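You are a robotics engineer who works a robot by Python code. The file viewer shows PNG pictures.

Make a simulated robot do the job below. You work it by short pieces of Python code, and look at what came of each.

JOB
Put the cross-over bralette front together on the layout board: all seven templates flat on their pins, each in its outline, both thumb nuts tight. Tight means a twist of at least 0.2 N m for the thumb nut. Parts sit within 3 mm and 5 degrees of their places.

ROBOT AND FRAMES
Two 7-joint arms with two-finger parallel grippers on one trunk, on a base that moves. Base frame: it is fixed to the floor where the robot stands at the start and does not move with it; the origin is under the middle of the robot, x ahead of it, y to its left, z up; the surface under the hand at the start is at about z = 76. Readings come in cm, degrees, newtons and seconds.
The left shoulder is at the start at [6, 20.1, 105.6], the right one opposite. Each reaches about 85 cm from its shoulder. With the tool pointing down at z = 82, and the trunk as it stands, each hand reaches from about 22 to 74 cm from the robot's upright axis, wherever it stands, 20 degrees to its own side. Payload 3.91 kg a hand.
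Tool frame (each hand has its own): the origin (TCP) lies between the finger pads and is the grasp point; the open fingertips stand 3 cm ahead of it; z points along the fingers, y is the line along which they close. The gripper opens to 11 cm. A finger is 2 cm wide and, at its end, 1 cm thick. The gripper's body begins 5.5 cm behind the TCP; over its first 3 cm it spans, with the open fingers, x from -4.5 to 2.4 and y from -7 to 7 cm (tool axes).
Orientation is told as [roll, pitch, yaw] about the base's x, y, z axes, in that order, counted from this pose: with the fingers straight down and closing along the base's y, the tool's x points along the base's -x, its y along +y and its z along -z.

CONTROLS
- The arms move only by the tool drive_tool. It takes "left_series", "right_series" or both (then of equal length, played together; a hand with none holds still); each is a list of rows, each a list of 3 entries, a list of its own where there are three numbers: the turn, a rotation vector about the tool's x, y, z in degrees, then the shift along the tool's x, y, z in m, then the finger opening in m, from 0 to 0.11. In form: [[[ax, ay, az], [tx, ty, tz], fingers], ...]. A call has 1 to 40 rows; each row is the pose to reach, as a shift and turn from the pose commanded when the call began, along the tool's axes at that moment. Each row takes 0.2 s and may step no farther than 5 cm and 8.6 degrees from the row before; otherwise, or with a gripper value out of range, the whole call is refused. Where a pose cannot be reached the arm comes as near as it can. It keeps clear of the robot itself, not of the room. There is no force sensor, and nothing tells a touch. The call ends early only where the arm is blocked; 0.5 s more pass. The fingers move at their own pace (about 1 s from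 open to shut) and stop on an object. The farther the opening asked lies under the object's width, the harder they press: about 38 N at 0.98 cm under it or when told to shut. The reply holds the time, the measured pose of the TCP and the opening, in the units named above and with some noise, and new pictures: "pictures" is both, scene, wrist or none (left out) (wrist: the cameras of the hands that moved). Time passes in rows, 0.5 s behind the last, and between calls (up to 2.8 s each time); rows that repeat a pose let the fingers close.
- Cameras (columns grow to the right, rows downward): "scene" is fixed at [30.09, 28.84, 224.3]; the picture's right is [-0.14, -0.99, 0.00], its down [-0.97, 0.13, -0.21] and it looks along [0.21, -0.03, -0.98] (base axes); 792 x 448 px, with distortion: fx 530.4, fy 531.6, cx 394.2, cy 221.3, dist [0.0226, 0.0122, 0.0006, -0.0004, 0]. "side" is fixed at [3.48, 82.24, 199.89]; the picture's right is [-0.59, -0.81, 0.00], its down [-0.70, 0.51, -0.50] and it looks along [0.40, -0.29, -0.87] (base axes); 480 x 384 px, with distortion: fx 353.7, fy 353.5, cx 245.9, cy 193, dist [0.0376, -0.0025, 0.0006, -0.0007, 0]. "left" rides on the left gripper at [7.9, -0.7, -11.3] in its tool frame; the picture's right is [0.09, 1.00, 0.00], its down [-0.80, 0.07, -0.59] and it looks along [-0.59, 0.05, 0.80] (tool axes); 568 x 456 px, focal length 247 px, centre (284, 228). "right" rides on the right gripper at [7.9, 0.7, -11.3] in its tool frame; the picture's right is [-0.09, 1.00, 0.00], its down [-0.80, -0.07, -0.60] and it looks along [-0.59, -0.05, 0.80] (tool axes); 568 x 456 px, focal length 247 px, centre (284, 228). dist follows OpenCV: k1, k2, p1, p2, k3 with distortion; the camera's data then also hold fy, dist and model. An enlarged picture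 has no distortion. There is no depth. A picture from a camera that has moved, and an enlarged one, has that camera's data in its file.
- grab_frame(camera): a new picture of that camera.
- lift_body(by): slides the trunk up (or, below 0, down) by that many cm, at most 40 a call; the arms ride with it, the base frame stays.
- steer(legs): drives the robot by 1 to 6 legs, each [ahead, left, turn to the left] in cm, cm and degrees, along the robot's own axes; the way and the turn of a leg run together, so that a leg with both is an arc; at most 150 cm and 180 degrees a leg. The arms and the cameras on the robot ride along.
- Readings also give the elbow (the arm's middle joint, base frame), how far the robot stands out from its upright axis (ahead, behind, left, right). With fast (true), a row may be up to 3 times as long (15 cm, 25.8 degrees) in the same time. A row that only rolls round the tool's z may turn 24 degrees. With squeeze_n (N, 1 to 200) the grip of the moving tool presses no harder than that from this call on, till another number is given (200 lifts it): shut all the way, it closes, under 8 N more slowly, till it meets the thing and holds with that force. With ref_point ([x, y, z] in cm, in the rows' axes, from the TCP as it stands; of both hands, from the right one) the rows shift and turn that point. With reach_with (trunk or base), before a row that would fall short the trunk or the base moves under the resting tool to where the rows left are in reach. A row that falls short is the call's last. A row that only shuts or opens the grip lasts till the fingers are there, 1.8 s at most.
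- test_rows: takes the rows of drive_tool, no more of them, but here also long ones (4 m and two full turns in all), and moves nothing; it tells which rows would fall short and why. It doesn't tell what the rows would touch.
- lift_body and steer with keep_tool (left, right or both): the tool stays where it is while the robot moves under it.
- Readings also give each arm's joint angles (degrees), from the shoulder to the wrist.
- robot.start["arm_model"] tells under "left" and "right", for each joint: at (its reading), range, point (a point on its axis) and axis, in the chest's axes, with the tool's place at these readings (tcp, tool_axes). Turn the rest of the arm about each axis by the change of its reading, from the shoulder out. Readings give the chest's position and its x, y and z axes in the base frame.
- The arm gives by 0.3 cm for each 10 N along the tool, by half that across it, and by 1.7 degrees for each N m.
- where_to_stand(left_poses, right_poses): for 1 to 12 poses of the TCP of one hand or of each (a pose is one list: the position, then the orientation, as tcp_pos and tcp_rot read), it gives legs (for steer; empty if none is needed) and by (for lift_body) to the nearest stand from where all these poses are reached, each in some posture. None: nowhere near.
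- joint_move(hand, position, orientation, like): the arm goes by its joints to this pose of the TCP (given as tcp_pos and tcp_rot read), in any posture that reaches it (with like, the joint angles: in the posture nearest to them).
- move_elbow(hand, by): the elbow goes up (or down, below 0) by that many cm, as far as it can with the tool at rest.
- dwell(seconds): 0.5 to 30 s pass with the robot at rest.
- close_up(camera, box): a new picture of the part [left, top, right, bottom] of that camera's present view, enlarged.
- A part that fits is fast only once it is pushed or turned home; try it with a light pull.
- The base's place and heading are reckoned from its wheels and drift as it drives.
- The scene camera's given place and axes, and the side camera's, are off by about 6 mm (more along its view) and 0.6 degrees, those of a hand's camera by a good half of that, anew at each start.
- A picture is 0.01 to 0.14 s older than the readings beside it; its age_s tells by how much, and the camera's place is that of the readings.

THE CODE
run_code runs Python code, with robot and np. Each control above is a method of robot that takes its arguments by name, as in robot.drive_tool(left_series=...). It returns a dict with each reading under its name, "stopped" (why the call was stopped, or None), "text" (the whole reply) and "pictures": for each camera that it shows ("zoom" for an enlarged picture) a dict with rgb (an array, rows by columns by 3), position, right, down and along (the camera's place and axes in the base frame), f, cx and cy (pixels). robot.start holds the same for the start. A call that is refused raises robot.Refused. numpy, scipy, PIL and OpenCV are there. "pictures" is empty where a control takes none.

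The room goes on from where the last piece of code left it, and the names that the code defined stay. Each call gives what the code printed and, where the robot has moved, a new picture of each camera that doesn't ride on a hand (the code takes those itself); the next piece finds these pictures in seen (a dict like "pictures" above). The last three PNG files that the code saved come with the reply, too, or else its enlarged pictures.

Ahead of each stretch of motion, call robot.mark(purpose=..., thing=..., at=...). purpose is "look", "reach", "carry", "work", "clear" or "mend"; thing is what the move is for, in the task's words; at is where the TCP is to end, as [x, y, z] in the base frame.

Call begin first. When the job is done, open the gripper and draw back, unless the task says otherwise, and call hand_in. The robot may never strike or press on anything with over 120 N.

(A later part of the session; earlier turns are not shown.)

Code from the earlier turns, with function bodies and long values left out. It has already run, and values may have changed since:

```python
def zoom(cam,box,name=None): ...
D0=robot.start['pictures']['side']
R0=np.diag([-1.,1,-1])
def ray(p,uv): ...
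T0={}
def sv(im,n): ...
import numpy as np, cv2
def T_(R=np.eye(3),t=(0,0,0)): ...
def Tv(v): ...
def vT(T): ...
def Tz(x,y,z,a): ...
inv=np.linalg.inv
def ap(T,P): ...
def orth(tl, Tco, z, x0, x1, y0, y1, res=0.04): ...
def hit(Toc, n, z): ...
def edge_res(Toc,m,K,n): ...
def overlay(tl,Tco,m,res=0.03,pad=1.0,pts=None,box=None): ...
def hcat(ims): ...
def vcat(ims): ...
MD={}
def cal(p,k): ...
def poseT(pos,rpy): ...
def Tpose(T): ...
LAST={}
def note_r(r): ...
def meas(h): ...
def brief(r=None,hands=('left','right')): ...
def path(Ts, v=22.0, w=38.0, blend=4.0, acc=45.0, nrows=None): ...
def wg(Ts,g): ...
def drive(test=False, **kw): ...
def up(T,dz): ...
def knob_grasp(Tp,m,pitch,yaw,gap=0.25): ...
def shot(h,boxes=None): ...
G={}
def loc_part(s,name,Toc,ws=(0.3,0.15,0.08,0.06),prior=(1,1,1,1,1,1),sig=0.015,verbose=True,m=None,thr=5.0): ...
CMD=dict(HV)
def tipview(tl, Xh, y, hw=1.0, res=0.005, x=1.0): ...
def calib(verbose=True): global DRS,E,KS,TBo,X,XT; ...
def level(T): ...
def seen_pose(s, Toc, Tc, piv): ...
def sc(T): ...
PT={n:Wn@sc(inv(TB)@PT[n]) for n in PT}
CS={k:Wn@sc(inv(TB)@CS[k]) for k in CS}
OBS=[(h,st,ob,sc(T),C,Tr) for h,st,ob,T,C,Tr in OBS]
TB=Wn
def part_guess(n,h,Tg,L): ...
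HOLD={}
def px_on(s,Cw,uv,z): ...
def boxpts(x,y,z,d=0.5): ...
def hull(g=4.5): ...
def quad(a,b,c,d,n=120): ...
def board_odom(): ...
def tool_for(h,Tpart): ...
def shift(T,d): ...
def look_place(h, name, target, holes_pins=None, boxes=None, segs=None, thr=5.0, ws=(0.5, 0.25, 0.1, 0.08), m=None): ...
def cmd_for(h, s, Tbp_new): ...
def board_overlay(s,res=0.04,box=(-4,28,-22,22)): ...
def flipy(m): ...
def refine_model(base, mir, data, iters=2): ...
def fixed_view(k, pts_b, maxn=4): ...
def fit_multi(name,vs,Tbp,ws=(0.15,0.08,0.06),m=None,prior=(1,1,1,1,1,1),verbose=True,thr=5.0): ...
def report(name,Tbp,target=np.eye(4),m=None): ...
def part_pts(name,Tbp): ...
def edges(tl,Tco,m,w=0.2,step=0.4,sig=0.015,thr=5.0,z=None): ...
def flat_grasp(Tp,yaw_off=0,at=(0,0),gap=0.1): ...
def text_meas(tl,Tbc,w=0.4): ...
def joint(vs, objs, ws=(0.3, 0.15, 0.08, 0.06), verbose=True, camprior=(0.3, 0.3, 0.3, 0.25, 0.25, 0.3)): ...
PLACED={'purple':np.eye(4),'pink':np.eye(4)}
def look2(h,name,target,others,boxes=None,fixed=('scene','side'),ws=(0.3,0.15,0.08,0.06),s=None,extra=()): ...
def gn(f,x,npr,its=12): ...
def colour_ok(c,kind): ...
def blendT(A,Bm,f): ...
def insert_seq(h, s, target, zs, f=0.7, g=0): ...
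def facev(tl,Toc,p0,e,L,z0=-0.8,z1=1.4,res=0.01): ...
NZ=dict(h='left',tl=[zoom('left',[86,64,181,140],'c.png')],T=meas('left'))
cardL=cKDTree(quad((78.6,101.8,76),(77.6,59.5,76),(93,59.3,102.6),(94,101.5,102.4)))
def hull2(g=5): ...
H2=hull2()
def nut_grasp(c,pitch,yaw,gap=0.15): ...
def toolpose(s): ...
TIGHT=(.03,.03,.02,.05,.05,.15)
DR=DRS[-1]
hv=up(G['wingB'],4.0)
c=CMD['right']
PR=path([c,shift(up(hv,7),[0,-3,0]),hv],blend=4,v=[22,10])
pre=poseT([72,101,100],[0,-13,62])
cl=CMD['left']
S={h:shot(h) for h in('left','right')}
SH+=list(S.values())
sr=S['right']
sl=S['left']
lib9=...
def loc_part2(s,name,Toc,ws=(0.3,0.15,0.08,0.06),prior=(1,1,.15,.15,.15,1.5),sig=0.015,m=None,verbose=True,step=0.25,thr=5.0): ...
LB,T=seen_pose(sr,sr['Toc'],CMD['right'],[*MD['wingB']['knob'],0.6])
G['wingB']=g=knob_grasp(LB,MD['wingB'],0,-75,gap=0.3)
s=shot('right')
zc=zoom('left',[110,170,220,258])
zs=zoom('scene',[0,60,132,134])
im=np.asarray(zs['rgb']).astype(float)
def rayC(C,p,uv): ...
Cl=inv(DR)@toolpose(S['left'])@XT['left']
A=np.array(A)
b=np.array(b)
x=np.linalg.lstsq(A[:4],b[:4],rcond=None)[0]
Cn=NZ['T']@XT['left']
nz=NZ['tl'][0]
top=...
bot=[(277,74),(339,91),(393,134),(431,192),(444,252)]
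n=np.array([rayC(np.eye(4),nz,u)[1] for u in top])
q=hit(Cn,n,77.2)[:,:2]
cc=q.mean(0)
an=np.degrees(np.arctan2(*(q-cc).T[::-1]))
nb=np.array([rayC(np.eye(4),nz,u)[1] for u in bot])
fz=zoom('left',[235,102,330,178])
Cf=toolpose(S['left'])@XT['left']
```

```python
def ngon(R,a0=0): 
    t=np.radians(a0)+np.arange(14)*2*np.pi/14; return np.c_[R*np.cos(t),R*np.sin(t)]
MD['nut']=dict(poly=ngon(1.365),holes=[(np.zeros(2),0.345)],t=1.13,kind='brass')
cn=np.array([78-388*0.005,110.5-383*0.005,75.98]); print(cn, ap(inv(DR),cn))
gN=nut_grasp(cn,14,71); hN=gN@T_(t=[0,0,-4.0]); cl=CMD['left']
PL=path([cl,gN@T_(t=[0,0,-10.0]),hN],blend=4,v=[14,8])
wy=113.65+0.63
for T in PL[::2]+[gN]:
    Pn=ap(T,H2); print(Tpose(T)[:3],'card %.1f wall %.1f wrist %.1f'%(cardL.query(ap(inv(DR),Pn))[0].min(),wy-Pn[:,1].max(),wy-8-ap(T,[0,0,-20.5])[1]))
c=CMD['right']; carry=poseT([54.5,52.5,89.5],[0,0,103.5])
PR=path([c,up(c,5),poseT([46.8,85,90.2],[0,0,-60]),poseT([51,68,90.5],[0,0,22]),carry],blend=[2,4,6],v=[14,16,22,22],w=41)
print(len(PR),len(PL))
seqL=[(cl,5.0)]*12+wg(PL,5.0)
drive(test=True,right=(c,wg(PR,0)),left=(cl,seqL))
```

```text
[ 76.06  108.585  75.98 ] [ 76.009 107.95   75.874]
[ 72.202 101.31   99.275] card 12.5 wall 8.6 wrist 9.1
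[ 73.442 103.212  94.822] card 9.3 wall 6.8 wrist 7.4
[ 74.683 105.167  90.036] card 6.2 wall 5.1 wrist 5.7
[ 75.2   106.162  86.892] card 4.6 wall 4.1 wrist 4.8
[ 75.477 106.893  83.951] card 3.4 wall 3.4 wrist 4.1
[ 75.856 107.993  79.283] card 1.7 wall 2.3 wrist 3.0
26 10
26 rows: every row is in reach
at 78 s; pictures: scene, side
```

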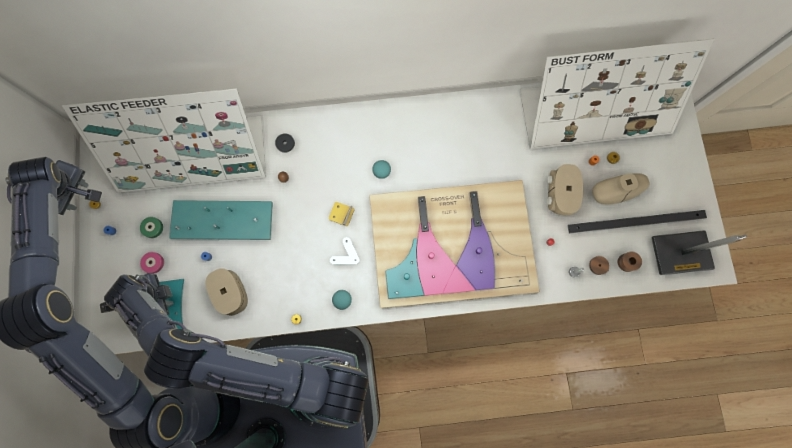

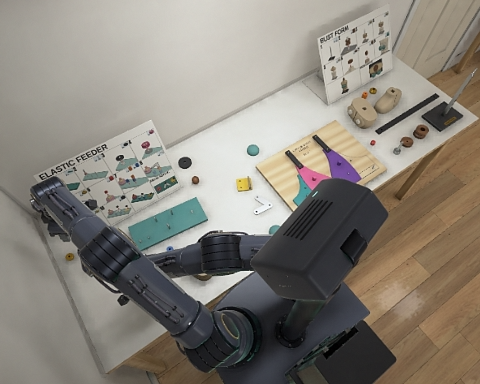

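```python
seqL=[(cl,5.0)]*16+wg(PL,5.0)
robot.mark(purpose='reach',thing='far thumb nut',at=[float(x) for x in gN[:3,3]])
r=drive(right=(c,wg(PR,0)),left=(cl,seqL)); CMD['right']=carry; CMD['left']=hN
NUTBOX=[[239,125,334,201],[239,165,334,241]]
sl=shot('left',NUTBOX); SH.append(sl); S['left']=sl
Tn=Tz(*cn,-3.8)
sl['Toc'],sl['Mp']=loc_part2(sl,'nut',inv(Tn)@toolpose(sl)@XT['left'],ws=(0.3,0.2,0.1,0.06),prior=(1,1,.08,.05,.05,5),step=0.08)
T=CMD['left']@XT['left']@inv(sl['Toc']); print(vT(T))
sv(hcat([sl['full']['rgb'],overlay(sl['tl'],inv(sl['Toc']),MD['nut'],pts=sl['Mp'][1],res=0.008)]),'a.png')
zoom('scene',[20,150,200,270],'b.png')
```

```text
t 84.8 base [11.81, 62.5, -0.1] chest [12.15, 62.74, 105.65]
  left [75.58, 107.04, 83.27] [0.0, -14.4, 71.1] open 4.97 q [9.9, 63.4, -22.4, 49.8, -12.8, 53.4, 59.0] elb [47.46, 92.83, 117.94]
  right [54.42, 52.4, 89.57] [0.2, -0.2, 103.4] open 1.44 q [-9.1, 37.9, 9.3, 108.8, -35.9, 45.7, -58.5] elb [38.17, 36.38, 132.14]
   nut n 118 mad 0.0142 outer 0.003 holes [(20, 0.006)] shift [-0.012 -0.043 -0.049  0.004  0.    -0.206]
[ 76.041 108.704  75.992  -0.334   0.133  -3.685]
at 85 s; pictures: scene, side, a.png, b.png
```

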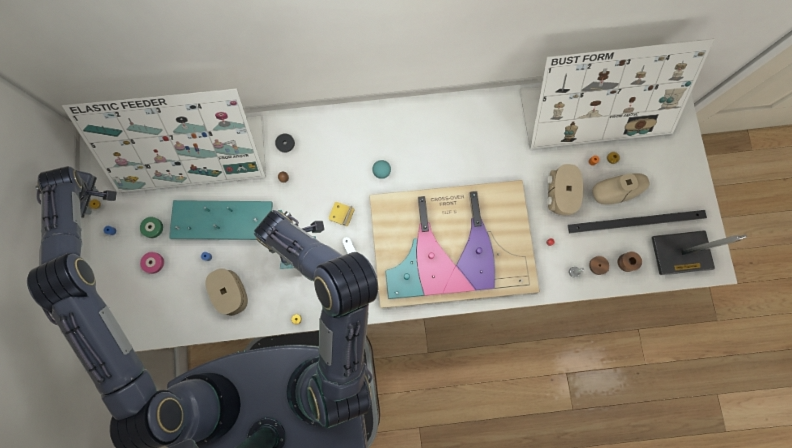

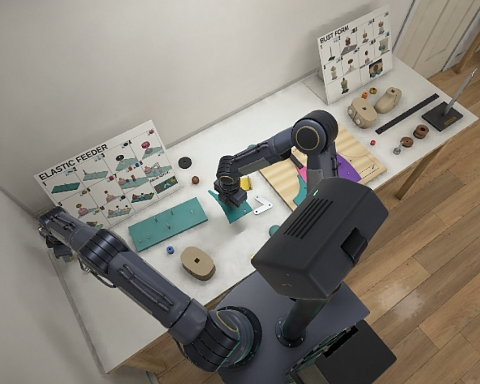

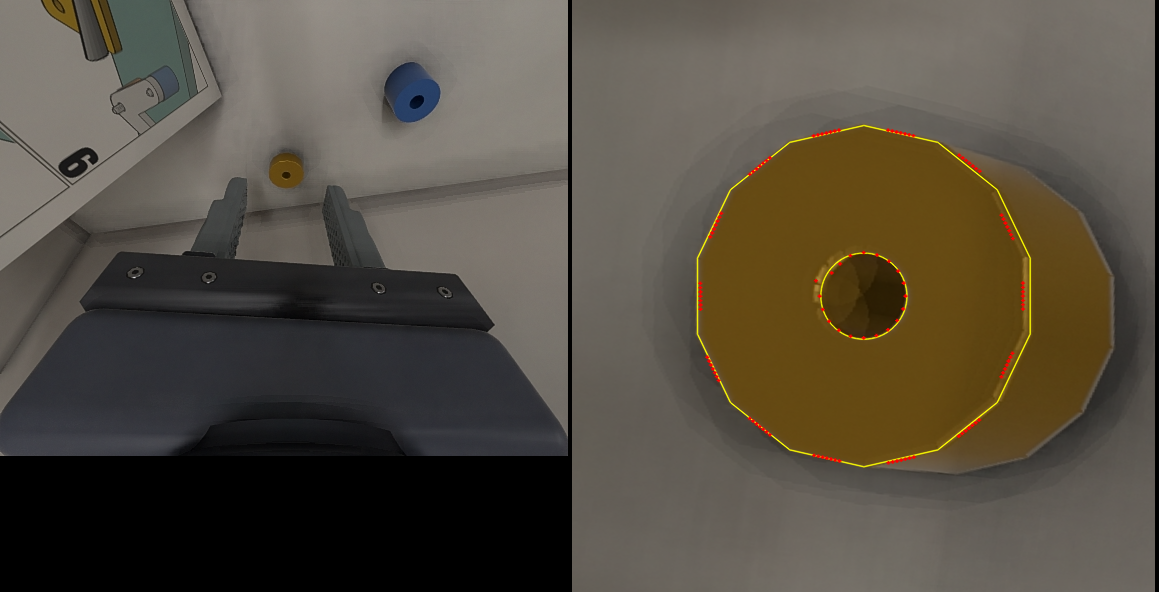

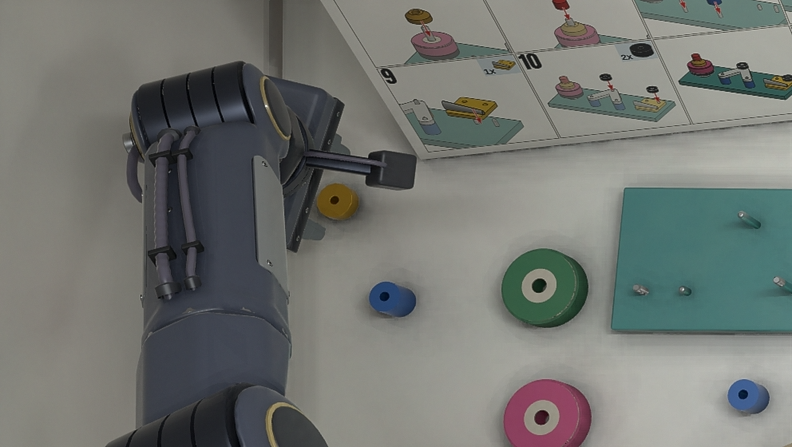

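```python
zz=zoom('scene',[20,150,200,270]); o,d=rayC(CS['scene'],zz,(122,140)); print('cable knob',o+d*(103.2-o[2])/d[2])
L=level(T); gN=nut_grasp(L[:3,3],14,72,gap=0.12); print(Tpose(gN))
r=drive(left=(CMD['left'],wg(path([CMD['left'],gN],v=7,nrows=5),5.0)+[(gN,0)]*2)); CMD['left']=gN
sl=shot('left',NUTBOX); SH.append(sl); S['left']=sl
sl['Toc'],sl['Mp']=loc_part2(sl,'nut',inv(L)@gN@XT['left'],ws=(0.2,0.1,0.06),prior=(1,1,.05,.05,.05,5),step=0.08); HOLD['left']=sl['Toc']
print('nut in tool',vT(XT['left']@inv(sl['Toc'])),vT(gN@XT['left']@inv(sl['Toc'])))
sv(hcat([sl['tl'][2]['rgb'],overlay(sl['tl'],inv(sl['Toc']),MD['nut'],pts=sl['Mp'][1],res=0.008)]),'a.png')
```

```text
cable knob [ 73.488 107.221 103.2  ]
[ 75.848 108.109  79.265   0.    -14.     72.   ]
t 86.9 base [11.81, 62.5, -0.1] chest [12.15, 62.74, 105.65]
  left [75.66, 108.02, 79.56] [0.3, -14.0, 72.2] open 2.47 q [12.7, 68.6, -22.2, 45.2, -12.0, 52.6, 59.1] elb [48.37, 93.76, 115.36]
   nut n 118 mad 0.0144 outer 0.001 holes [(20, 0.008)] shift [ 0.014  0.001 -0.011  0.002  0.004  0.812]
nut in tool [   0.186    0.013    3.315  104.333 -132.354  -12.816] [ 76.027 108.704  76.004  -0.002  -0.004  -4.497]
at 87 s; pictures: scene, side, a.png
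```

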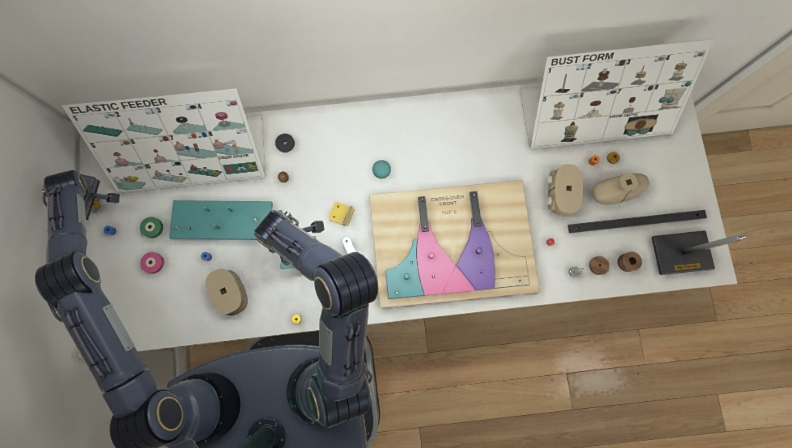

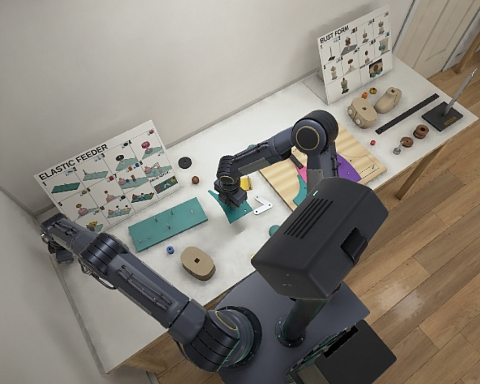

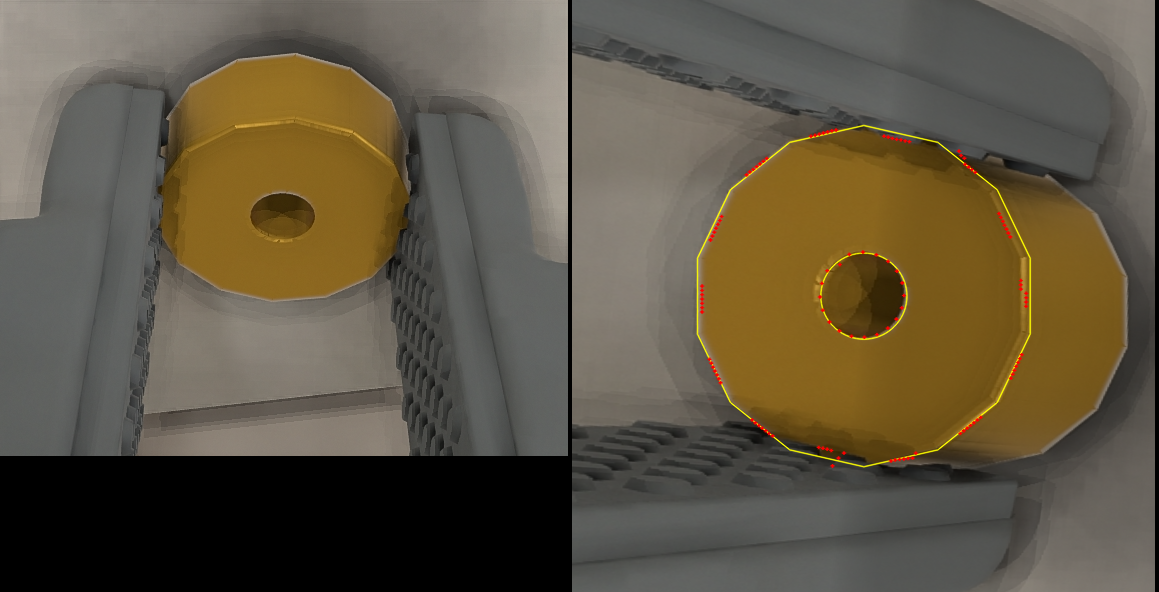

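```python
c=CMD['left']; carryL=poseT([53,90,92],[0,-14,150])
PL=path([c,c@T_(t=[0,0,-9.0]),poseT([68,99,93],[0,-14,90]),carryL],blend=[3,6],v=[10,18,20],w=40)
print(len(PL),[round(cardL.query(ap(inv(DR)@T,H2))[0].min(),1) for T in PL],[round(wy-ap(T,H2)[:,1].max(),1) for T in PL])
robot.mark(purpose='carry',thing='far thumb nut and right wing template',at=[41.2,33.5,92])
r=drive(left=(c,wg(PL,0))); CMD['left']=carryL
assert LAST['left_opening']>2.3 and not r['stopped']
sl=shot('left',NUTBOX); Toc,M=loc_part2(sl,'nut',HOLD['left'],ws=(0.2,0.1,0.06),prior=(1,1,.05,.05,.05,5),step=0.08)
sv(hcat([sl['tl'][2]['rgb'],overlay(sl['tl'],inv(Toc),MD['nut'],pts=M[1],res=0.008)]),'a.png')
r=note_r(robot.steer(legs=[[-11.8,-56.0,0]])); brief(r)
S={h:shot(h) for h in('left','right')}; SH+=list(S.values())
sv(hcat([S[h]['full']['rgb'] for h in S]),'b.png')
```

```text
17 [np.float64(2.1), np.float64(3.0), np.float64(3.5), np.float64(4.1), np.float64(5.1), np.float64(6.6), np.float64(9.1), np.float64(11.7), np.float64(13.6), np.float64(15.3), np.float64(16.9), np.float64(18.6), np.float64(19.6), np.float64(20.2), np.float64(21.1), np.float64(22.1), np.float64(22.5)] [np.float64(2.4), np.float64(2.8), np.float64(3.3), np.float64(3.7), np.float64(4.5), np.float64(6.1), np.float64(8.5), np.float64(11.0), np.float64(12.5), np.float64(13.3), np.float64(14.1), np.float64(15.0), np.float64(15.5), np.float64(16.0), np.float64(16.6), np.float64(17.3), np.float64(17.6)]
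t 91.3 base [11.81, 62.5, -0.1] chest [12.1, 62.69, 105.61]
  left [52.86, 89.84, 92.12] [-0.2, -14.2, 150.2] open 2.47 q [-31.6, 38.2, -47.1, 104.4, -2.2, 55.4, 143.1] elb [35.63, 81.64, 134.07]
   nut n 118 mad 0.0058 outer -0.005 holes [(20, 0.004)] shift [-0.015 -0.052  0.049  0.009 -0.002  0.743]
t 94.7 base [-0.24, 5.21, -0.6] chest [0.26, 5.18, 105.65]
  left [41.32, 31.91, 92.15] [-0.3, -14.2, 149.3] open 2.47 q [-31.6, 38.2, -47.0, 104.4, -2.2, 55.3, 143.1] elb [23.89, 23.73, 134.3]
  right [42.45, -5.73, 89.41] [0.2, -0.1, 102.6] open 1.44 q [-9.1, 37.9, 9.3, 108.7, -35.8, 45.8, -58.5] elb [26.27, -21.45, 131.87]
at 95 s; pictures: scene, side, a.png, b.png
```

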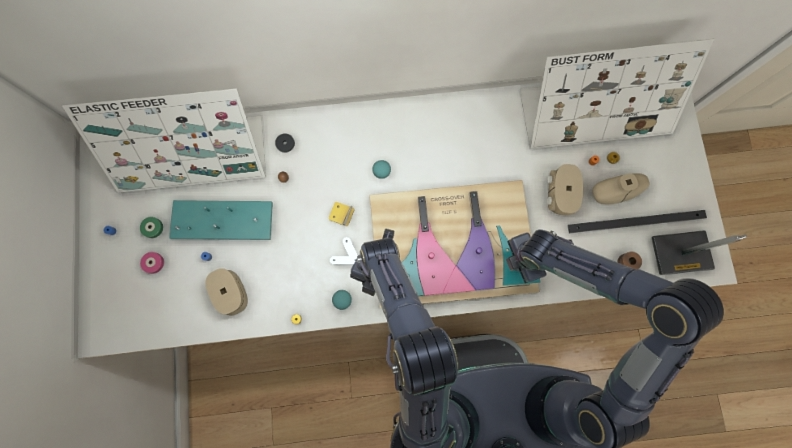

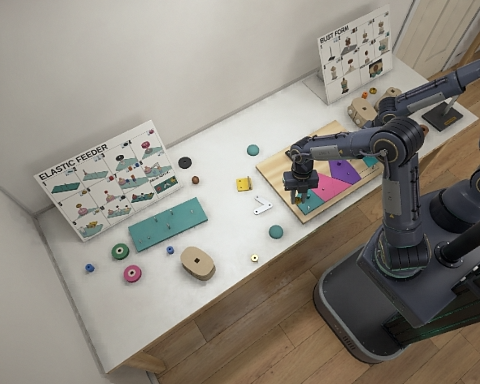

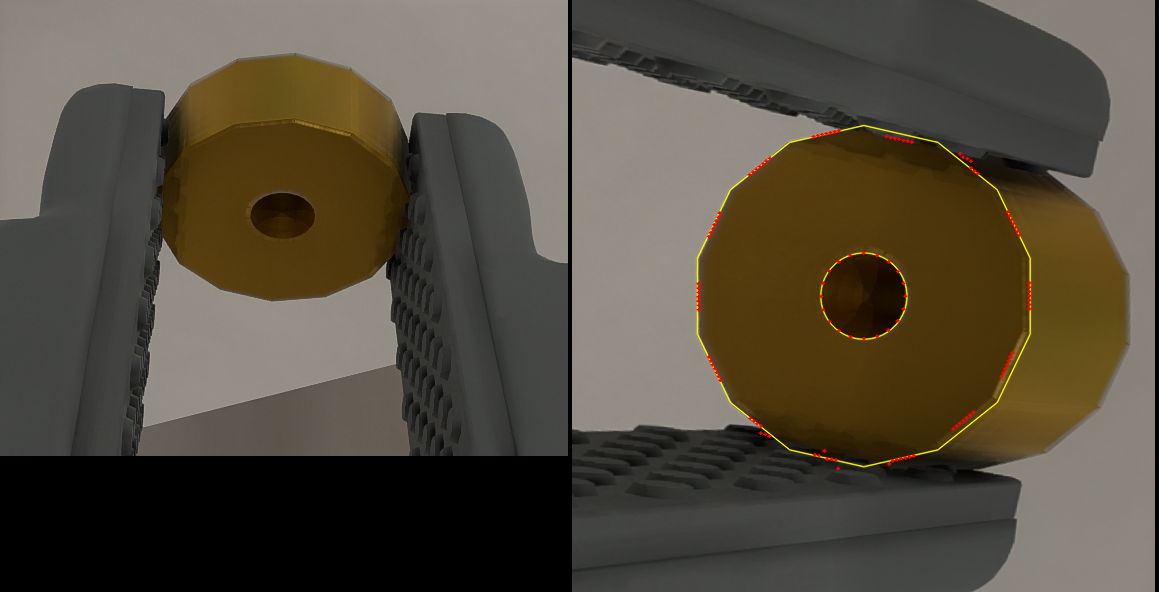

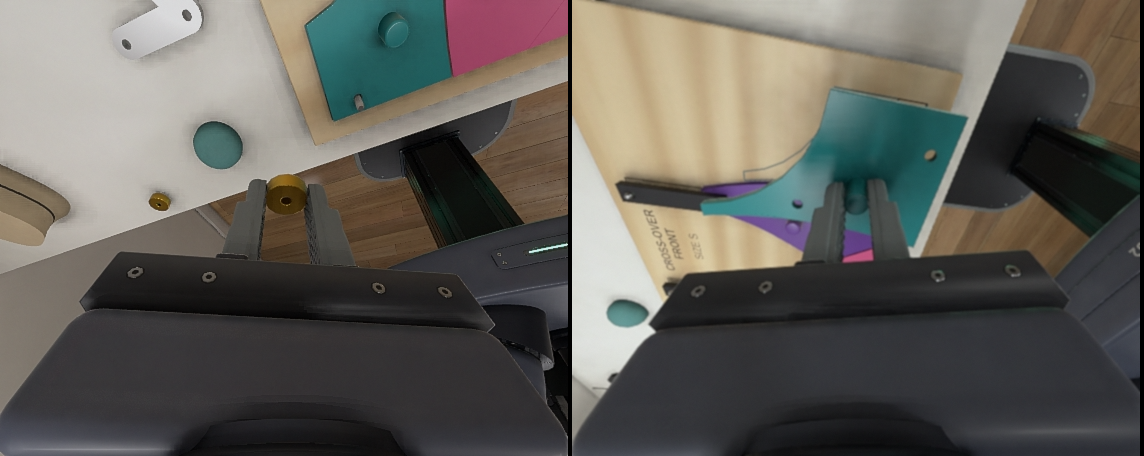

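```python
for h in S: CMD[h]=toolpose(S[h])
B0=DRS[1]@TB
for h,names in(('left',('pink','wingA')),('right',('purple','strap1'))):
    s=S[h]; s['Tbc']=s['Tbc0']=inv(B0)@CMD[h]@XT[h]
    O,Me=joint([s],{n:(PLACED[n],TIGHT) for n in names},ws=(1.2,0.8,0.5,0.3,0.15,0.08),camprior=(2,2,2,.4,.4,.6))
    print(h,'board in odom',vT(CMD[h]@XT[h]@inv(s['Tbc'])))
    sv(orth(s['tl'],inv(s['Tbc']),0.6,-4,29,-23,23,0.05),'a.png' if h=='left' else 'b.png')
```

```text
{('left', 'pink'): (39, 0.004), ('left', 'wingA'): (92, 0.01)}
   cam left [-0.161 -0.528  0.069 -0.527 -0.262 -0.147]
left board in odom [39.268  9.315 78.572 -0.475 -0.364 -1.588]
   {('right', 'lines'): (33, 0.004), ('right', 'text'): (28, 0.005), ('right', 'purple'): (42, 0.004), ('right', 'strap1'): (78, 0.017)}
   cam right [-0.537  0.498  0.229  0.066  0.022 -0.227]
right board in odom [38.986  8.995 77.965  0.048  0.126 -1.88 ]
at 95 s; pictures: a.png, b.png
```

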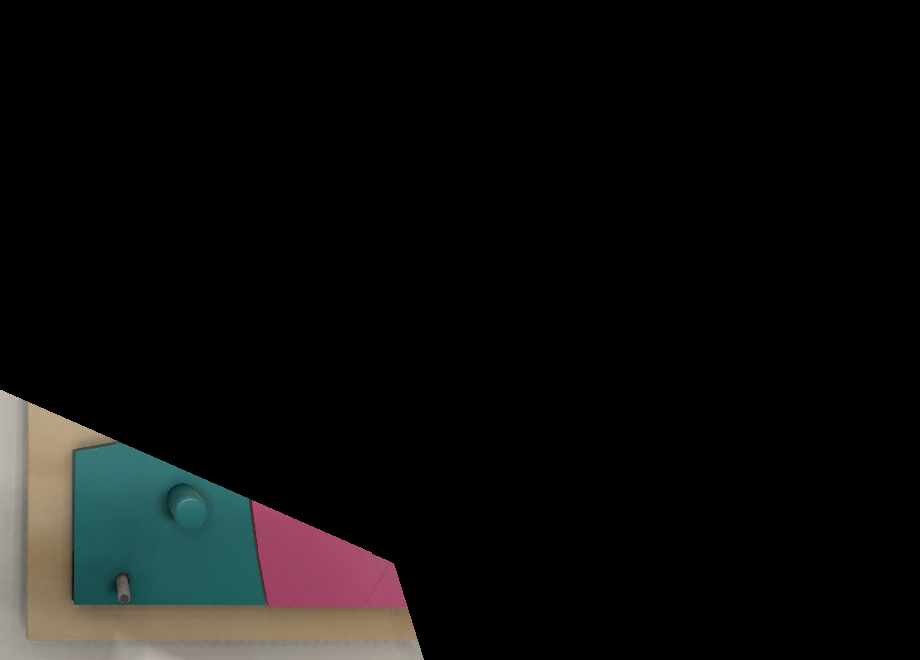

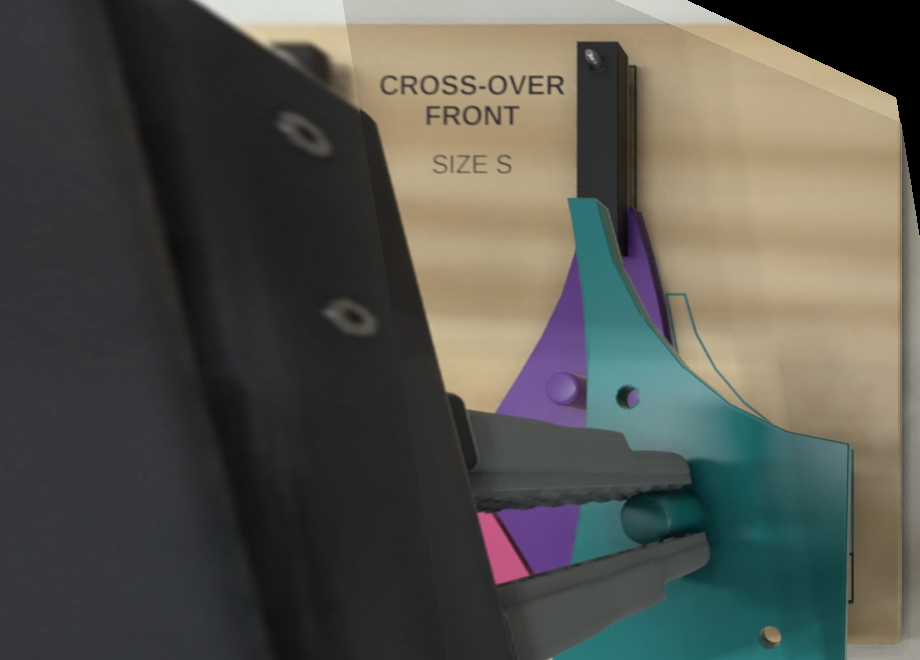

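```python
s=S['right']; OBS.append(('right',3,'board',s['Tbc'],s['C'],s['T'])); calib(); B=board_odom()
wa=[x for x in SH if x['h']=='right' and 'Toc' in x and 25<x['time']<37]; wb=[x for x in SH if x['h']=='right' and 'Toc' in x and 73<x['time']<80]
data=[(n,T0[k],inv(PT[n])@CS[k],0.02,0.025) for n in('wingA','wingB') for k in('scene','side')]+[('wingA',x['tl'],x['Toc'],0.008,0.015) for x in wa[:3]]+[('wingB',x['tl'],x['Toc'],0.008,0.015) for x in wb]
mm,Ts,Ms=refine_model('wingA','wingB',data); MD['wingA'],MD['wingB']=mm['wingA'],mm['wingB']
s['Toc'],s['Mp']=loc_part2(s,'wingB',HOLD['right']); HOLD['right']=s['Toc']
c=CMD['right']; hv=cmd_for('right',s,up(np.eye(4),2.65)); print(Tpose(hv))
robot.mark(purpose='carry',thing='right wing template',at=[float(x) for x in tool_for('right',B)[:3,3]])
r=drive(right=(c,wg(path([c,up(hv,1.5),hv],v=[10,5],blend=1),0))); CMD['right']=hv
s,O,vs=look2('right','wingB',np.eye(4),['purple','strap1'],tilt=0.25)
```

```text
E [-0.236 -0.002 -0.101 -0.172  0.224 -0.247] [ 0.034 -0.035 -0.013  0.028 -0.091  0.215] fc [ 0.052  0.011 -0.024] k -0.0011
board in odom [39.027  8.96  78.043  0.     0.    -1.886]
wingA 210 mad 0.0029 bias [-0.     0.006] moved [ 0.022 -0.025  0.006  0.002 -0.006  0.146]
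wingA 251 mad 0.0055 bias [-0.001  0.003] moved [ 0.039 -0.025 -0.006  0.027 -0.007  0.201]
wingB 256 mad 0.0031 bias [0.002 0.011] moved [ 0.028  0.027 -0.007  0.013  0.    -0.134]
wingB 180 mad 0.0031 bias [-0.022 -0.007] moved [ 0.008 -0.044  0.006  0.002  0.003 -0.109]
wingA 191 mad 0.0024 bias [ 0.005 -0.002] moved [ 0.01   0.022  0.031 -0.382 -0.09  -0.067]
wingA 202 mad 0.0018 bias [0.003 0.   ] moved [-0.041  0.028  0.065 -0.437 -0.122 -0.13 ]
wingA 202 mad 0.001 bias [-0.008  0.001] moved [-0.026  0.006  0.136 -0.547  0.072 -0.048]
wingB 211 mad 0.002 bias [-0.008 -0.007] moved [ 0.026  0.058 -0.029  0.171 -0.198 -0.217]
wingB 228 mad 0.0015 bias [-0.004 -0.009] moved [ 0.003  0.02   0.023  0.198 -0.088 -0.103]
[[-0.022 -0.014 -0.015 -0.025  0.024 -0.002 -0.001 -0.004 -0.005 -0.01   0.004  0.004 -0.006 -0.005 -0.024  0.     0.008]
 [-0.041 -0.039 -0.027  0.027 -0.054 -0.014  0.003 -0.011 -0.032  0.033  0.018  0.01  -0.021 -0.025 -0.029  0.005  0.003]]
   wingB n 192 mad 0.0107 outer -0.003 holes [(19, -0.022), (19, -0.012)] shift [-0.021  0.02  -0.004 -0.026  0.121 -0.221]
[ 42.636  -5.061  84.647   0.04   -0.085 103.558]
t 96.2 base [-0.24, 5.22, -0.6] chest [0.25, 5.16, 105.65]
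  right [42.36, -4.89, 84.77] [-0.1, 0.1, 103.5] open 1.44 q [-10.3, 44.7, 6.3, 109.0, -40.1, 38.8, -54.9] elb [29.31, -19.51, 129.49]
   {('right', 'lines'): (21, 0.003), ('right', 'text'): (20, 0.001), ('right', 'wingB'): (164, 0.009), ('right', 'purple'): (45, 0.007), ('right', 'strap1'): (84, 0.02), ('scene', 'wingB'): (76, 0.006), ('scene', 'purple'): (74, 0.025), ('scene', 'strap1'): (111, 0.031), ('side', 'wingB'): (78, 0.013), ('side', 'purple'): (60, 0.017), ('side', 'strap1'): (37, 0.036)}
   cam right [-0.177 -0.18  -0.219 -0.107  0.011 -0.081]
   in-hand change [-0.021 -0.021  0.029 -0.001  0.184  0.115]
wingB rel [-0.062 -0.027  2.733  0.013 -0.284 -0.099] holes off [[-0.083, -0.04, 2.77], [-0.092, -0.027, 2.73]]
purple rel [-0.042 -0.051  0.007 -0.001  0.014  0.23 ] holes off [[-0.012, 0.019, 0.003], [-0.015, -0.037, 0.006]]
strap1 rel [-0.025 -0.049 -0.006 -0.009  0.015 -0.113] holes off [[-0.025, -0.057, -0.007], [-0.025, -0.041, -0.005]]
   board in cmd frame [39.073  9.02  77.857  0.033  0.204 -1.9  ]
at 96 s; pictures: scene, side, b.png, a.png
```

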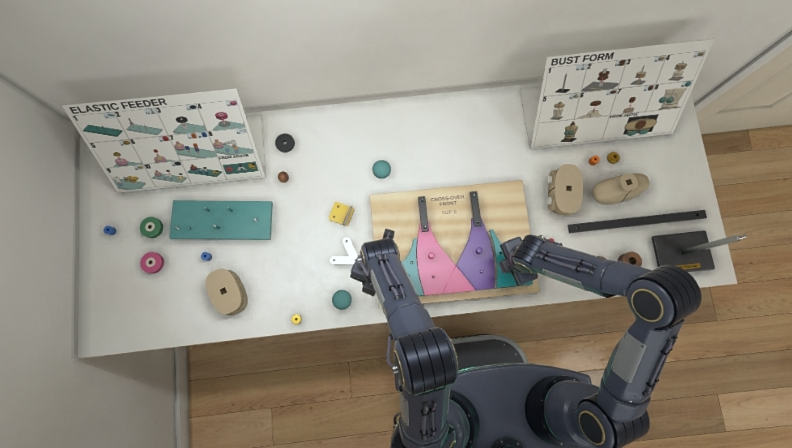

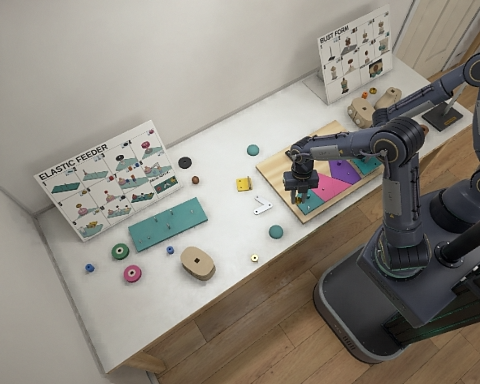

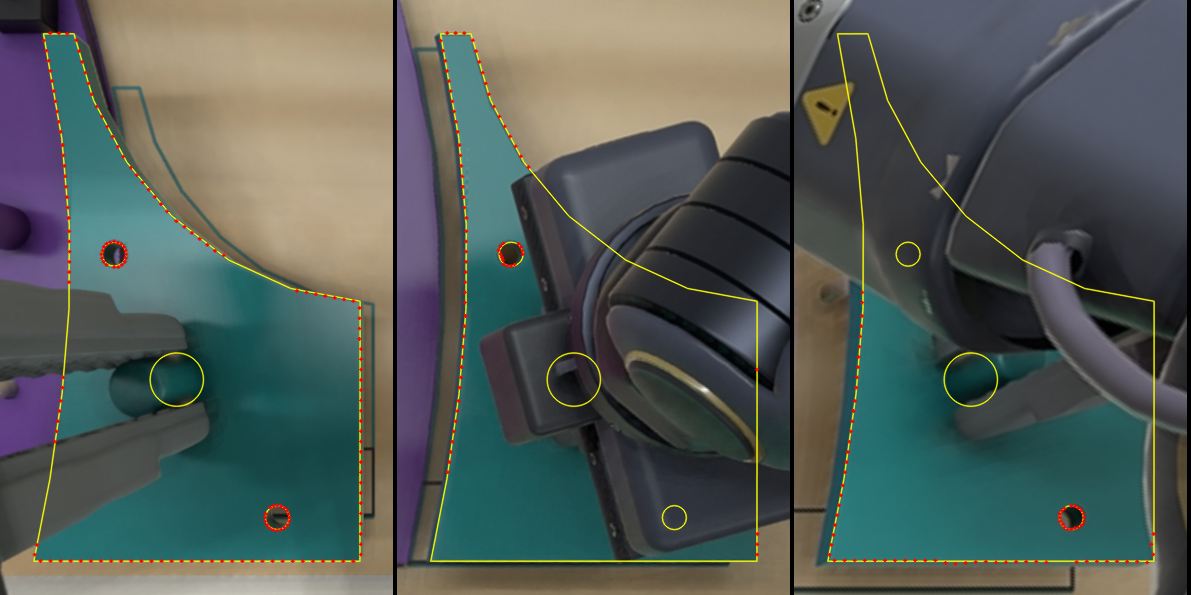

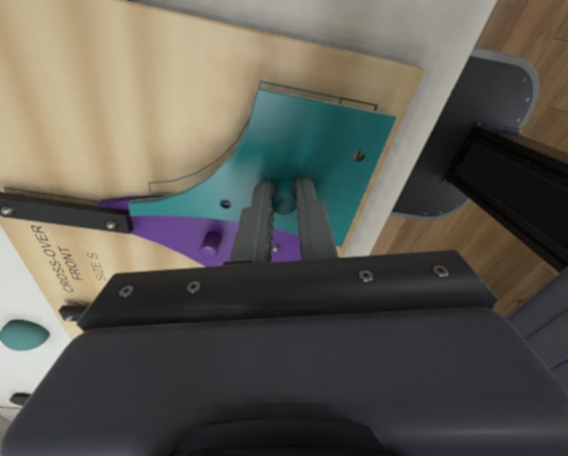

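```python
OBS.append(('right',3,'board',s['Tbc'],s['C'],s['T']))
seq=insert_seq('right',s,np.eye(4),(2.55,2.35,2.1,1.75,1.3,0.85,0.4,0.1,0.0),f=0.85)
r=drive(right=(CMD['right'],seq)); CMD['right']=seq[-1][0]
s,O,vs=look2('right','wingB',np.eye(4),['purple','strap1'],tilt=0.5)
```

```text
t 98.2 base [-0.24, 5.22, -0.6] chest [0.24, 5.16, 105.66]
  right [42.61, -4.85, 81.94] [0.1, -0.2, 103.4] open 1.44 q [-10.2, 48.9, 4.6, 108.1, -41.8, 35.5, -53.8] elb [30.79, -18.99, 127.98]
   {('right', 'text'): (4, 0.009), ('right', 'wingB'): (145, 0.007), ('right', 'purple'): (57, 0.004), ('right', 'strap1'): (66, 0.015), ('scene', 'wingB'): (75, 0.01), ('scene', 'purple'): (73, 0.05), ('scene', 'strap1'): (112, 0.033), ('side', 'wingB'): (106, 0.012), ('side', 'purple'): (62, 0.048), ('side', 'strap1'): (40, 0.026)}
   cam right [-0.147 -0.113 -0.301  0.085  0.194 -0.239]
   in-hand change [-0.009 -0.026 -0.    -0.054  0.01   0.038]
wingB rel [ 0.076 -0.006  0.011  0.105 -0.005 -0.   ] holes off [[0.075, -0.006, -0.01], [0.075, -0.006, -0.02]]
purple rel [-0.067 -0.196 -0.005 -0.007  0.03   0.708] holes off [[0.023, 0.019, -0.013], [0.014, -0.152, -0.006]]
strap1 rel [-0.039 -0.052  0.001 -0.007  0.005  0.131] holes off [[-0.039, -0.043, 0.0], [-0.039, -0.061, 0.001]]
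   board in cmd frame [38.998  9.05  77.844 -0.017  0.156 -1.952]
at 98 s; pictures: scene, side, b.png, a.png
```

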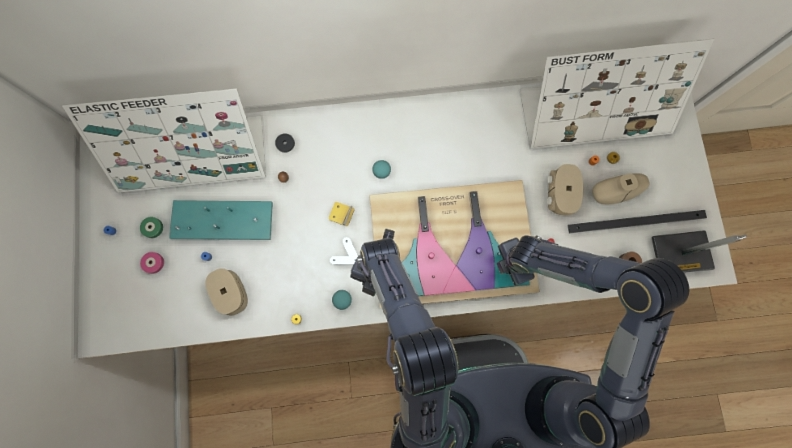

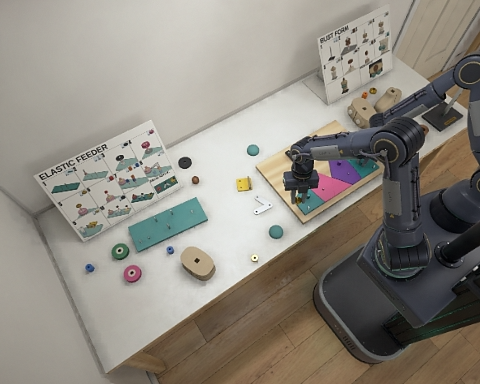

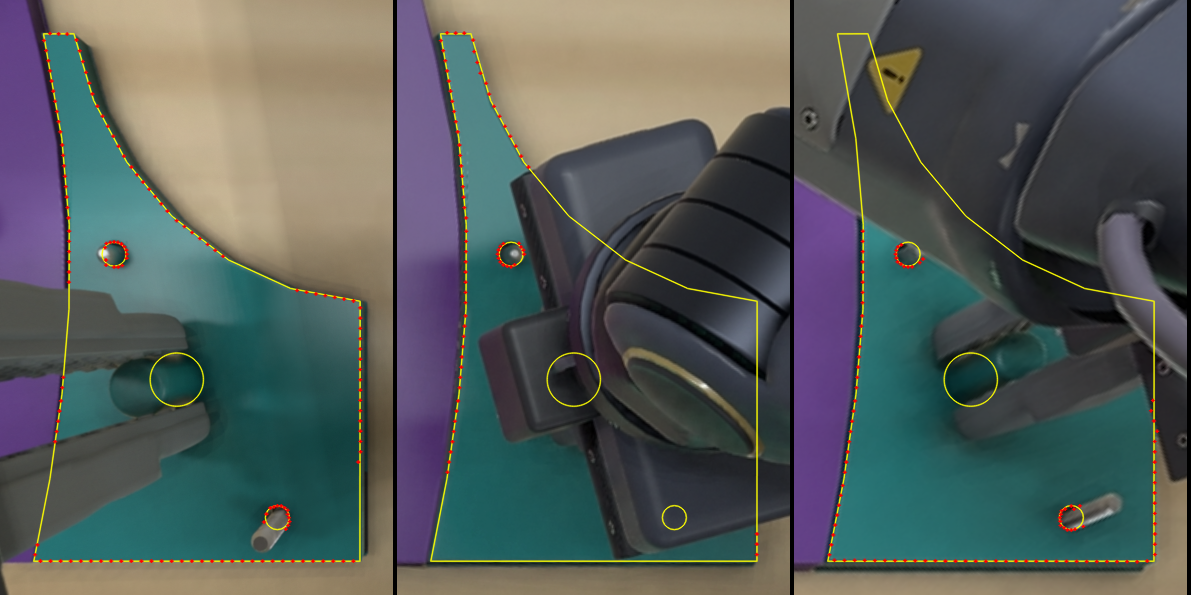

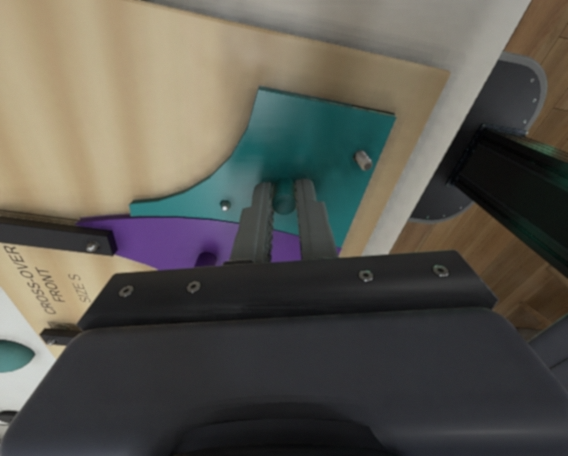

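```python
PLACED['wingB']=level(O['wingB']); PLACED['wingB'][2,3]=0
for n in('wingA','wingB'): pass
ims=[orth(T0[k],inv(CS[k]),82.0,32,72,-66,-14,0.07) for k in('scene','right')]
sv(hcat(ims),'a.png')
```

```text
at 98 s; pictures: a.png
```

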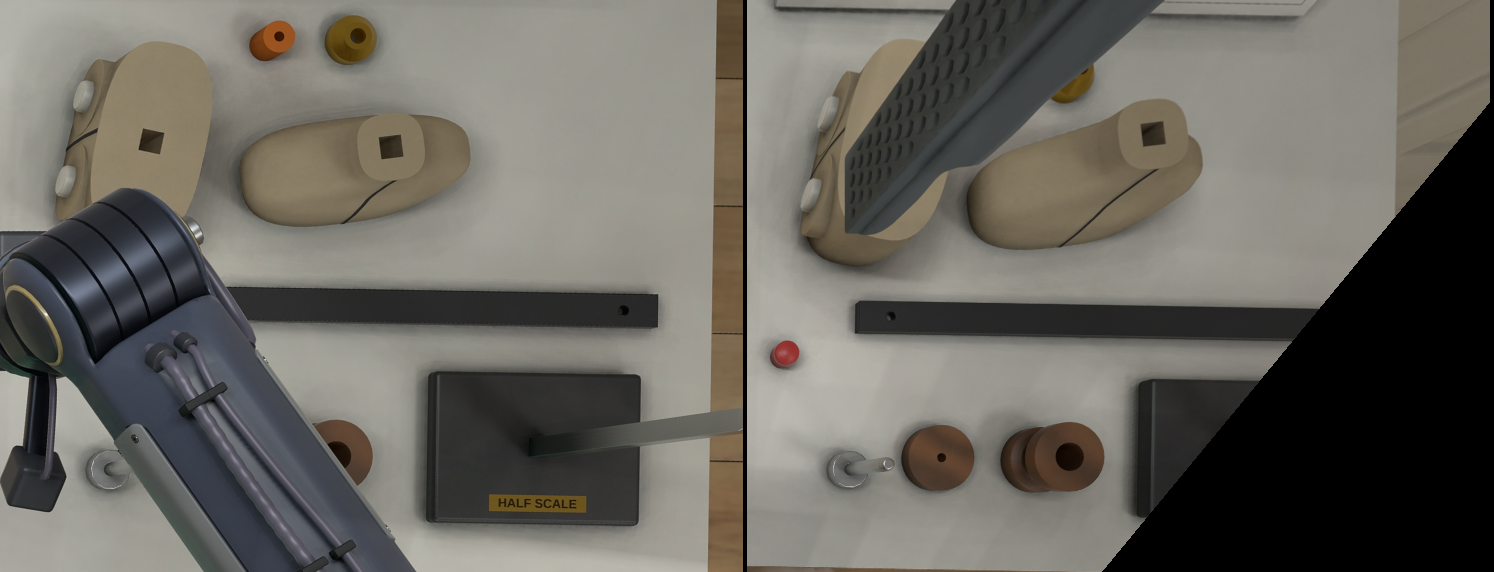

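```python
c=CMD['right']; lift=up(c,6.0); DR=DRS[-1]
robot.mark(purpose='clear',thing='right wing template',at=[float(x) for x in lift[:3,3]])
r=drive(right=(c,[(c,4.5)]+wg(path([c,lift],v=14),4.5))); CMD['right']=lift
P=DR@PT['band']; G['band']=flat_grasp(P,yaw_off=90,at=(0,-3.0),gap=0.12); hv=up(G['band'],5.5); print(Tpose(G['band']))
PR=path([lift,shift(lift,[1.5,-8,3.5]),shift(hv,[0,3,6.5]),hv],blend=[4,4],v=[18,22,10])
robot.mark(purpose='reach',thing='underband template',at=[float(x) for x in G['band'][:3,3]])
r=drive(right=(lift,wg(PR,4.5))); CMD['right']=hv
sr=shot('right'); SH.append(sr); S['right']=sr
el=np.array(LAST['right_elbow']); wr=ap(meas('right'),[0,0,-20.5]); pole=np.array([ap(DR,[41,-54,z]) for z in np.arange(80,105)])
print('forearm axis to pole',min(np.linalg.norm(el+(wr-el)*t-pole,axis=1).min() for t in np.linspace(0,1,30)))
sv(sr['full']['rgb'],'a.png'); zoom('scene',[590,150,790,330],'b.png'); zoom('side',[370,20,480,160],'c.png')
```

```text
t 100.4 base [-0.24, 5.22, -0.6] chest [0.25, 5.16, 105.65]
  right [42.61, -4.84, 87.9] [0.2, -0.2, 103.4] open 4.47 q [-9.8, 40.8, 8.9, 108.1, -37.0, 44.1, -57.5] elb [27.43, -20.71, 130.72]
[ 50.814 -47.374  79.078   0.      0.     88.756]
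t 104.3 base [-0.24, 5.22, -0.6] chest [0.24, 5.21, 105.58]
  right [50.56, -47.11, 84.54] [0.0, -0.2, 88.8] open 4.47 q [36.5, 48.5, 6.1, 64.3, -25.0, 58.5, -110.9] elb [25.67, -37.46, 121.51]
forearm axis to pole 11.33811626383018
at 104 s; pictures: scene, side, a.png, b.png, c.png
```

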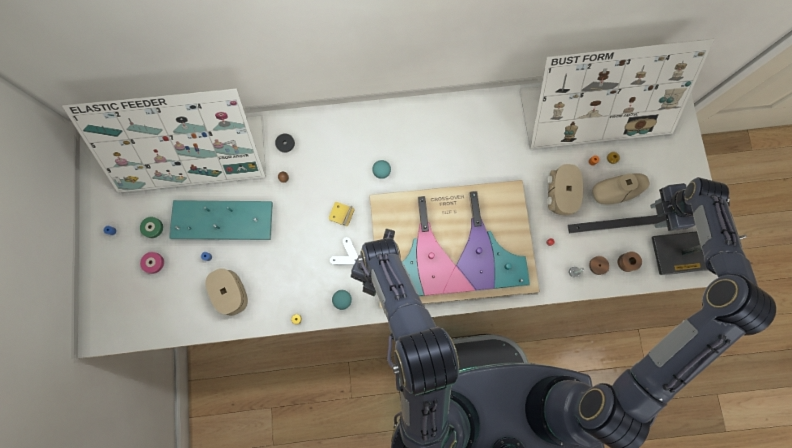

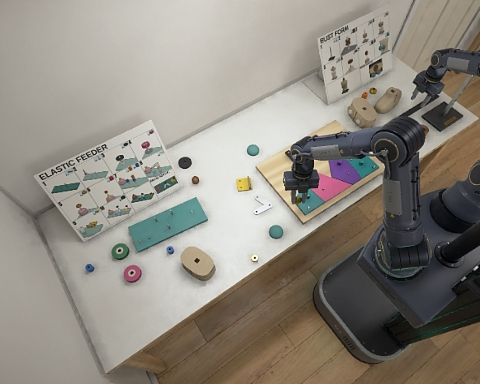

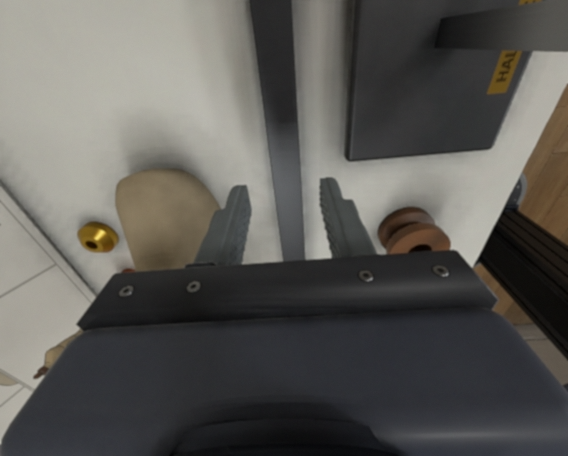

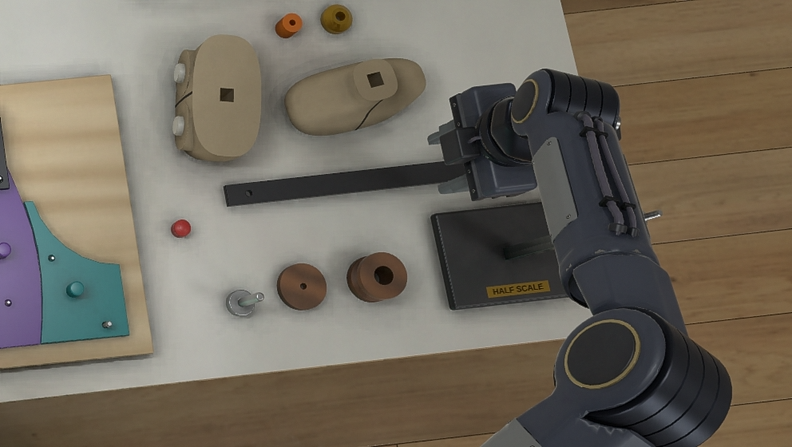

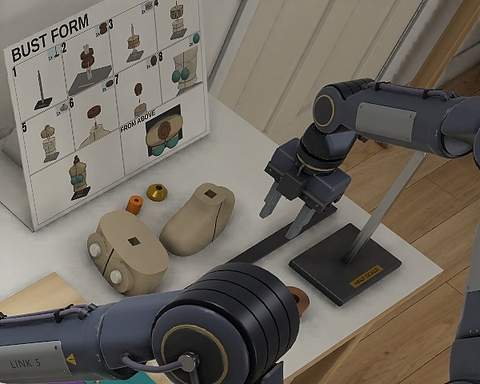

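```python
MD['band']['holes']=[(np.array([0,17.006]),0.36),(np.array([0,-17.006]),0.36)]
Tb=inv(TB)@PT['band']; v0=[dict(h=k,tl=T0[k],Tbc=inv(TB)@CS[k]) for k in('scene','side')]
O,Me=joint(v0,{'band':(Tb,(.5,.5,.03,.05,.05,1))},ws=(0.2,0.1)); PT['band']=TB@O['band']; print(vT(PT['band']))
for (i,n),M in Me.items():
    e=edge_res(inv(O['band'])@v0[i]['Tbc'],MD['band'],*M); q=hit(inv(O['band'])@v0[i]['Tbc'],M[1],0.78)
    print(v0[i]['h'],{int(k):float(np.median(e[M[0]==k]).round(3)) for k in np.unique(M[0])},[q[M[0]==k].mean(0)[:2] for k in(-1,-2) if (M[0]==k).sum()>12])
P=DR@PT['band']
sr['Toc'],sr['Mp']=loc_part2(sr,'band',inv(P)@toolpose(sr)@XT['right'],ws=(0.5,0.3,0.15,0.08),prior=(1,.1,.06,.05,.05,1))
L,T=seen_pose(sr,sr['Toc'],CMD['right'],[0,-3,0.8]); print(vT(T),vT(P),vT(toolpose(sr)@XT['right']@inv(sr['Toc'])))
G['band']=g=flat_grasp(L,yaw_off=90,at=(0,-2.8),gap=0.15); print(Tpose(g))
sv(overlay(sr['tl'],inv(sr['Toc']),MD['band'],pts=sr['Mp'][1]),'a.png')
```

```text
{('scene', 'band'): (146, 0.01), ('side', 'band'): (313, 0.019)}
[ 51.376 -43.865  75.912  -0.02   -0.01   -1.001]
scene {-2: -0.0, -1: -0.066, 0: -0.009, 1: -0.061} [array([  0.019, -17.027])]
side {-2: -0.021, -1: 0.008, 0: 0.023, 1: 0.047, 2: 0.014, 3: -0.006} [array([-0.01 , 16.998]), array([ -0.04 , -17.027])]
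   band n 165 mad 0.0011 outer -0.001 holes [] shift [ 0.216  0.     0.015 -0.001 -0.     0.054]
[ 50.776 -44.562  75.985  -0.226  -0.016  -1.348] [ 50.857 -44.376  76.016  -0.02   -0.01   -1.24 ] [ 50.641 -44.372  76.     -0.019  -0.01   -1.295]
[ 50.71  -47.358  79.147   0.      0.     88.652]
at 104 s; pictures: a.png
```

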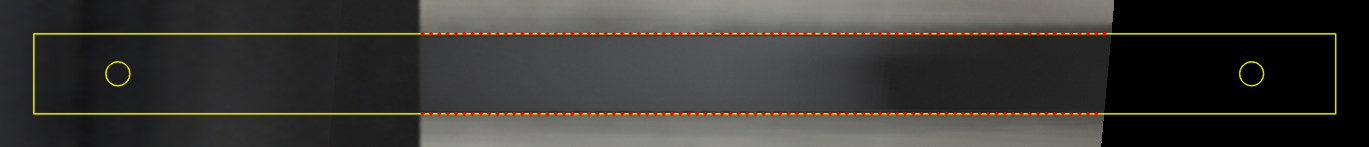

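```python
g=G['band']=up(G['band'],-0.03)
r=drive(right=(CMD['right'],wg(path([CMD['right'],g],v=8,nrows=5),4.5)+[(g,0)]*2)); CMD['right']=g
s=shot('right'); SH.append(s); S['right']=s
# along the band its place comes from the fixed cameras; the hand's place from the readings
pts=part_pts('band',inv(TB)@PT['band']); vs=[fixed_view(k,pts) for k in('scene','side')]
O,Me=joint(vs,{'band':(inv(TB)@PT['band'],(.5,.5,.03,.05,.05,1))},ws=(0.3,0.2,0.1)); Pw=TB@O['band']; print('band now',vT(Pw),'before',vT(PT['band']))
s['Toc'],s['Mp']=loc_part2(s,'band',inv(DR@Pw)@toolpose(s)@XT['right'],ws=(0.4,0.2,0.1,0.08),prior=(1,.1,.08,.1,.1,1)); HOLD['right']=s['Toc']
print('band in tool',vT(T_(R0)@XT['right']@inv(s['Toc'])))
sv(vcat([s['full']['rgb'],overlay(s['tl'],inv(s['Toc']),MD['band'],pts=s['Mp'][1])]),'a.png'); zoom('side',[370,20,480,160],'c.png')
```

```text
t 106.7 base [-0.24, 5.22, -0.6] chest [0.24, 5.2, 105.58]
  right [50.72, -47.14, 79.19] [0.1, -0.3, 88.8] open 2.28 q [37.7, 54.3, 5.4, 63.3, -25.8, 53.6, -110.6] elb [27.07, -37.76, 118.26]
   {('scene', 'band'): (106, 0.019), ('side', 'band'): (134, 0.025)}
band now [ 51.425 -43.804  75.945  -0.015  -0.013  -0.893] before [ 51.376 -43.865  75.912  -0.02   -0.01   -1.001]
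   band n 119 mad 0.0145 outer -0.009 holes [] shift [ 0.075  0.     0.116 -0.046 -0.002  0.268]
band in tool [  2.898  -0.02   -3.333  -0.291   0.118 -90.19 ]
at 107 s; pictures: scene, side, a.png, c.png
```

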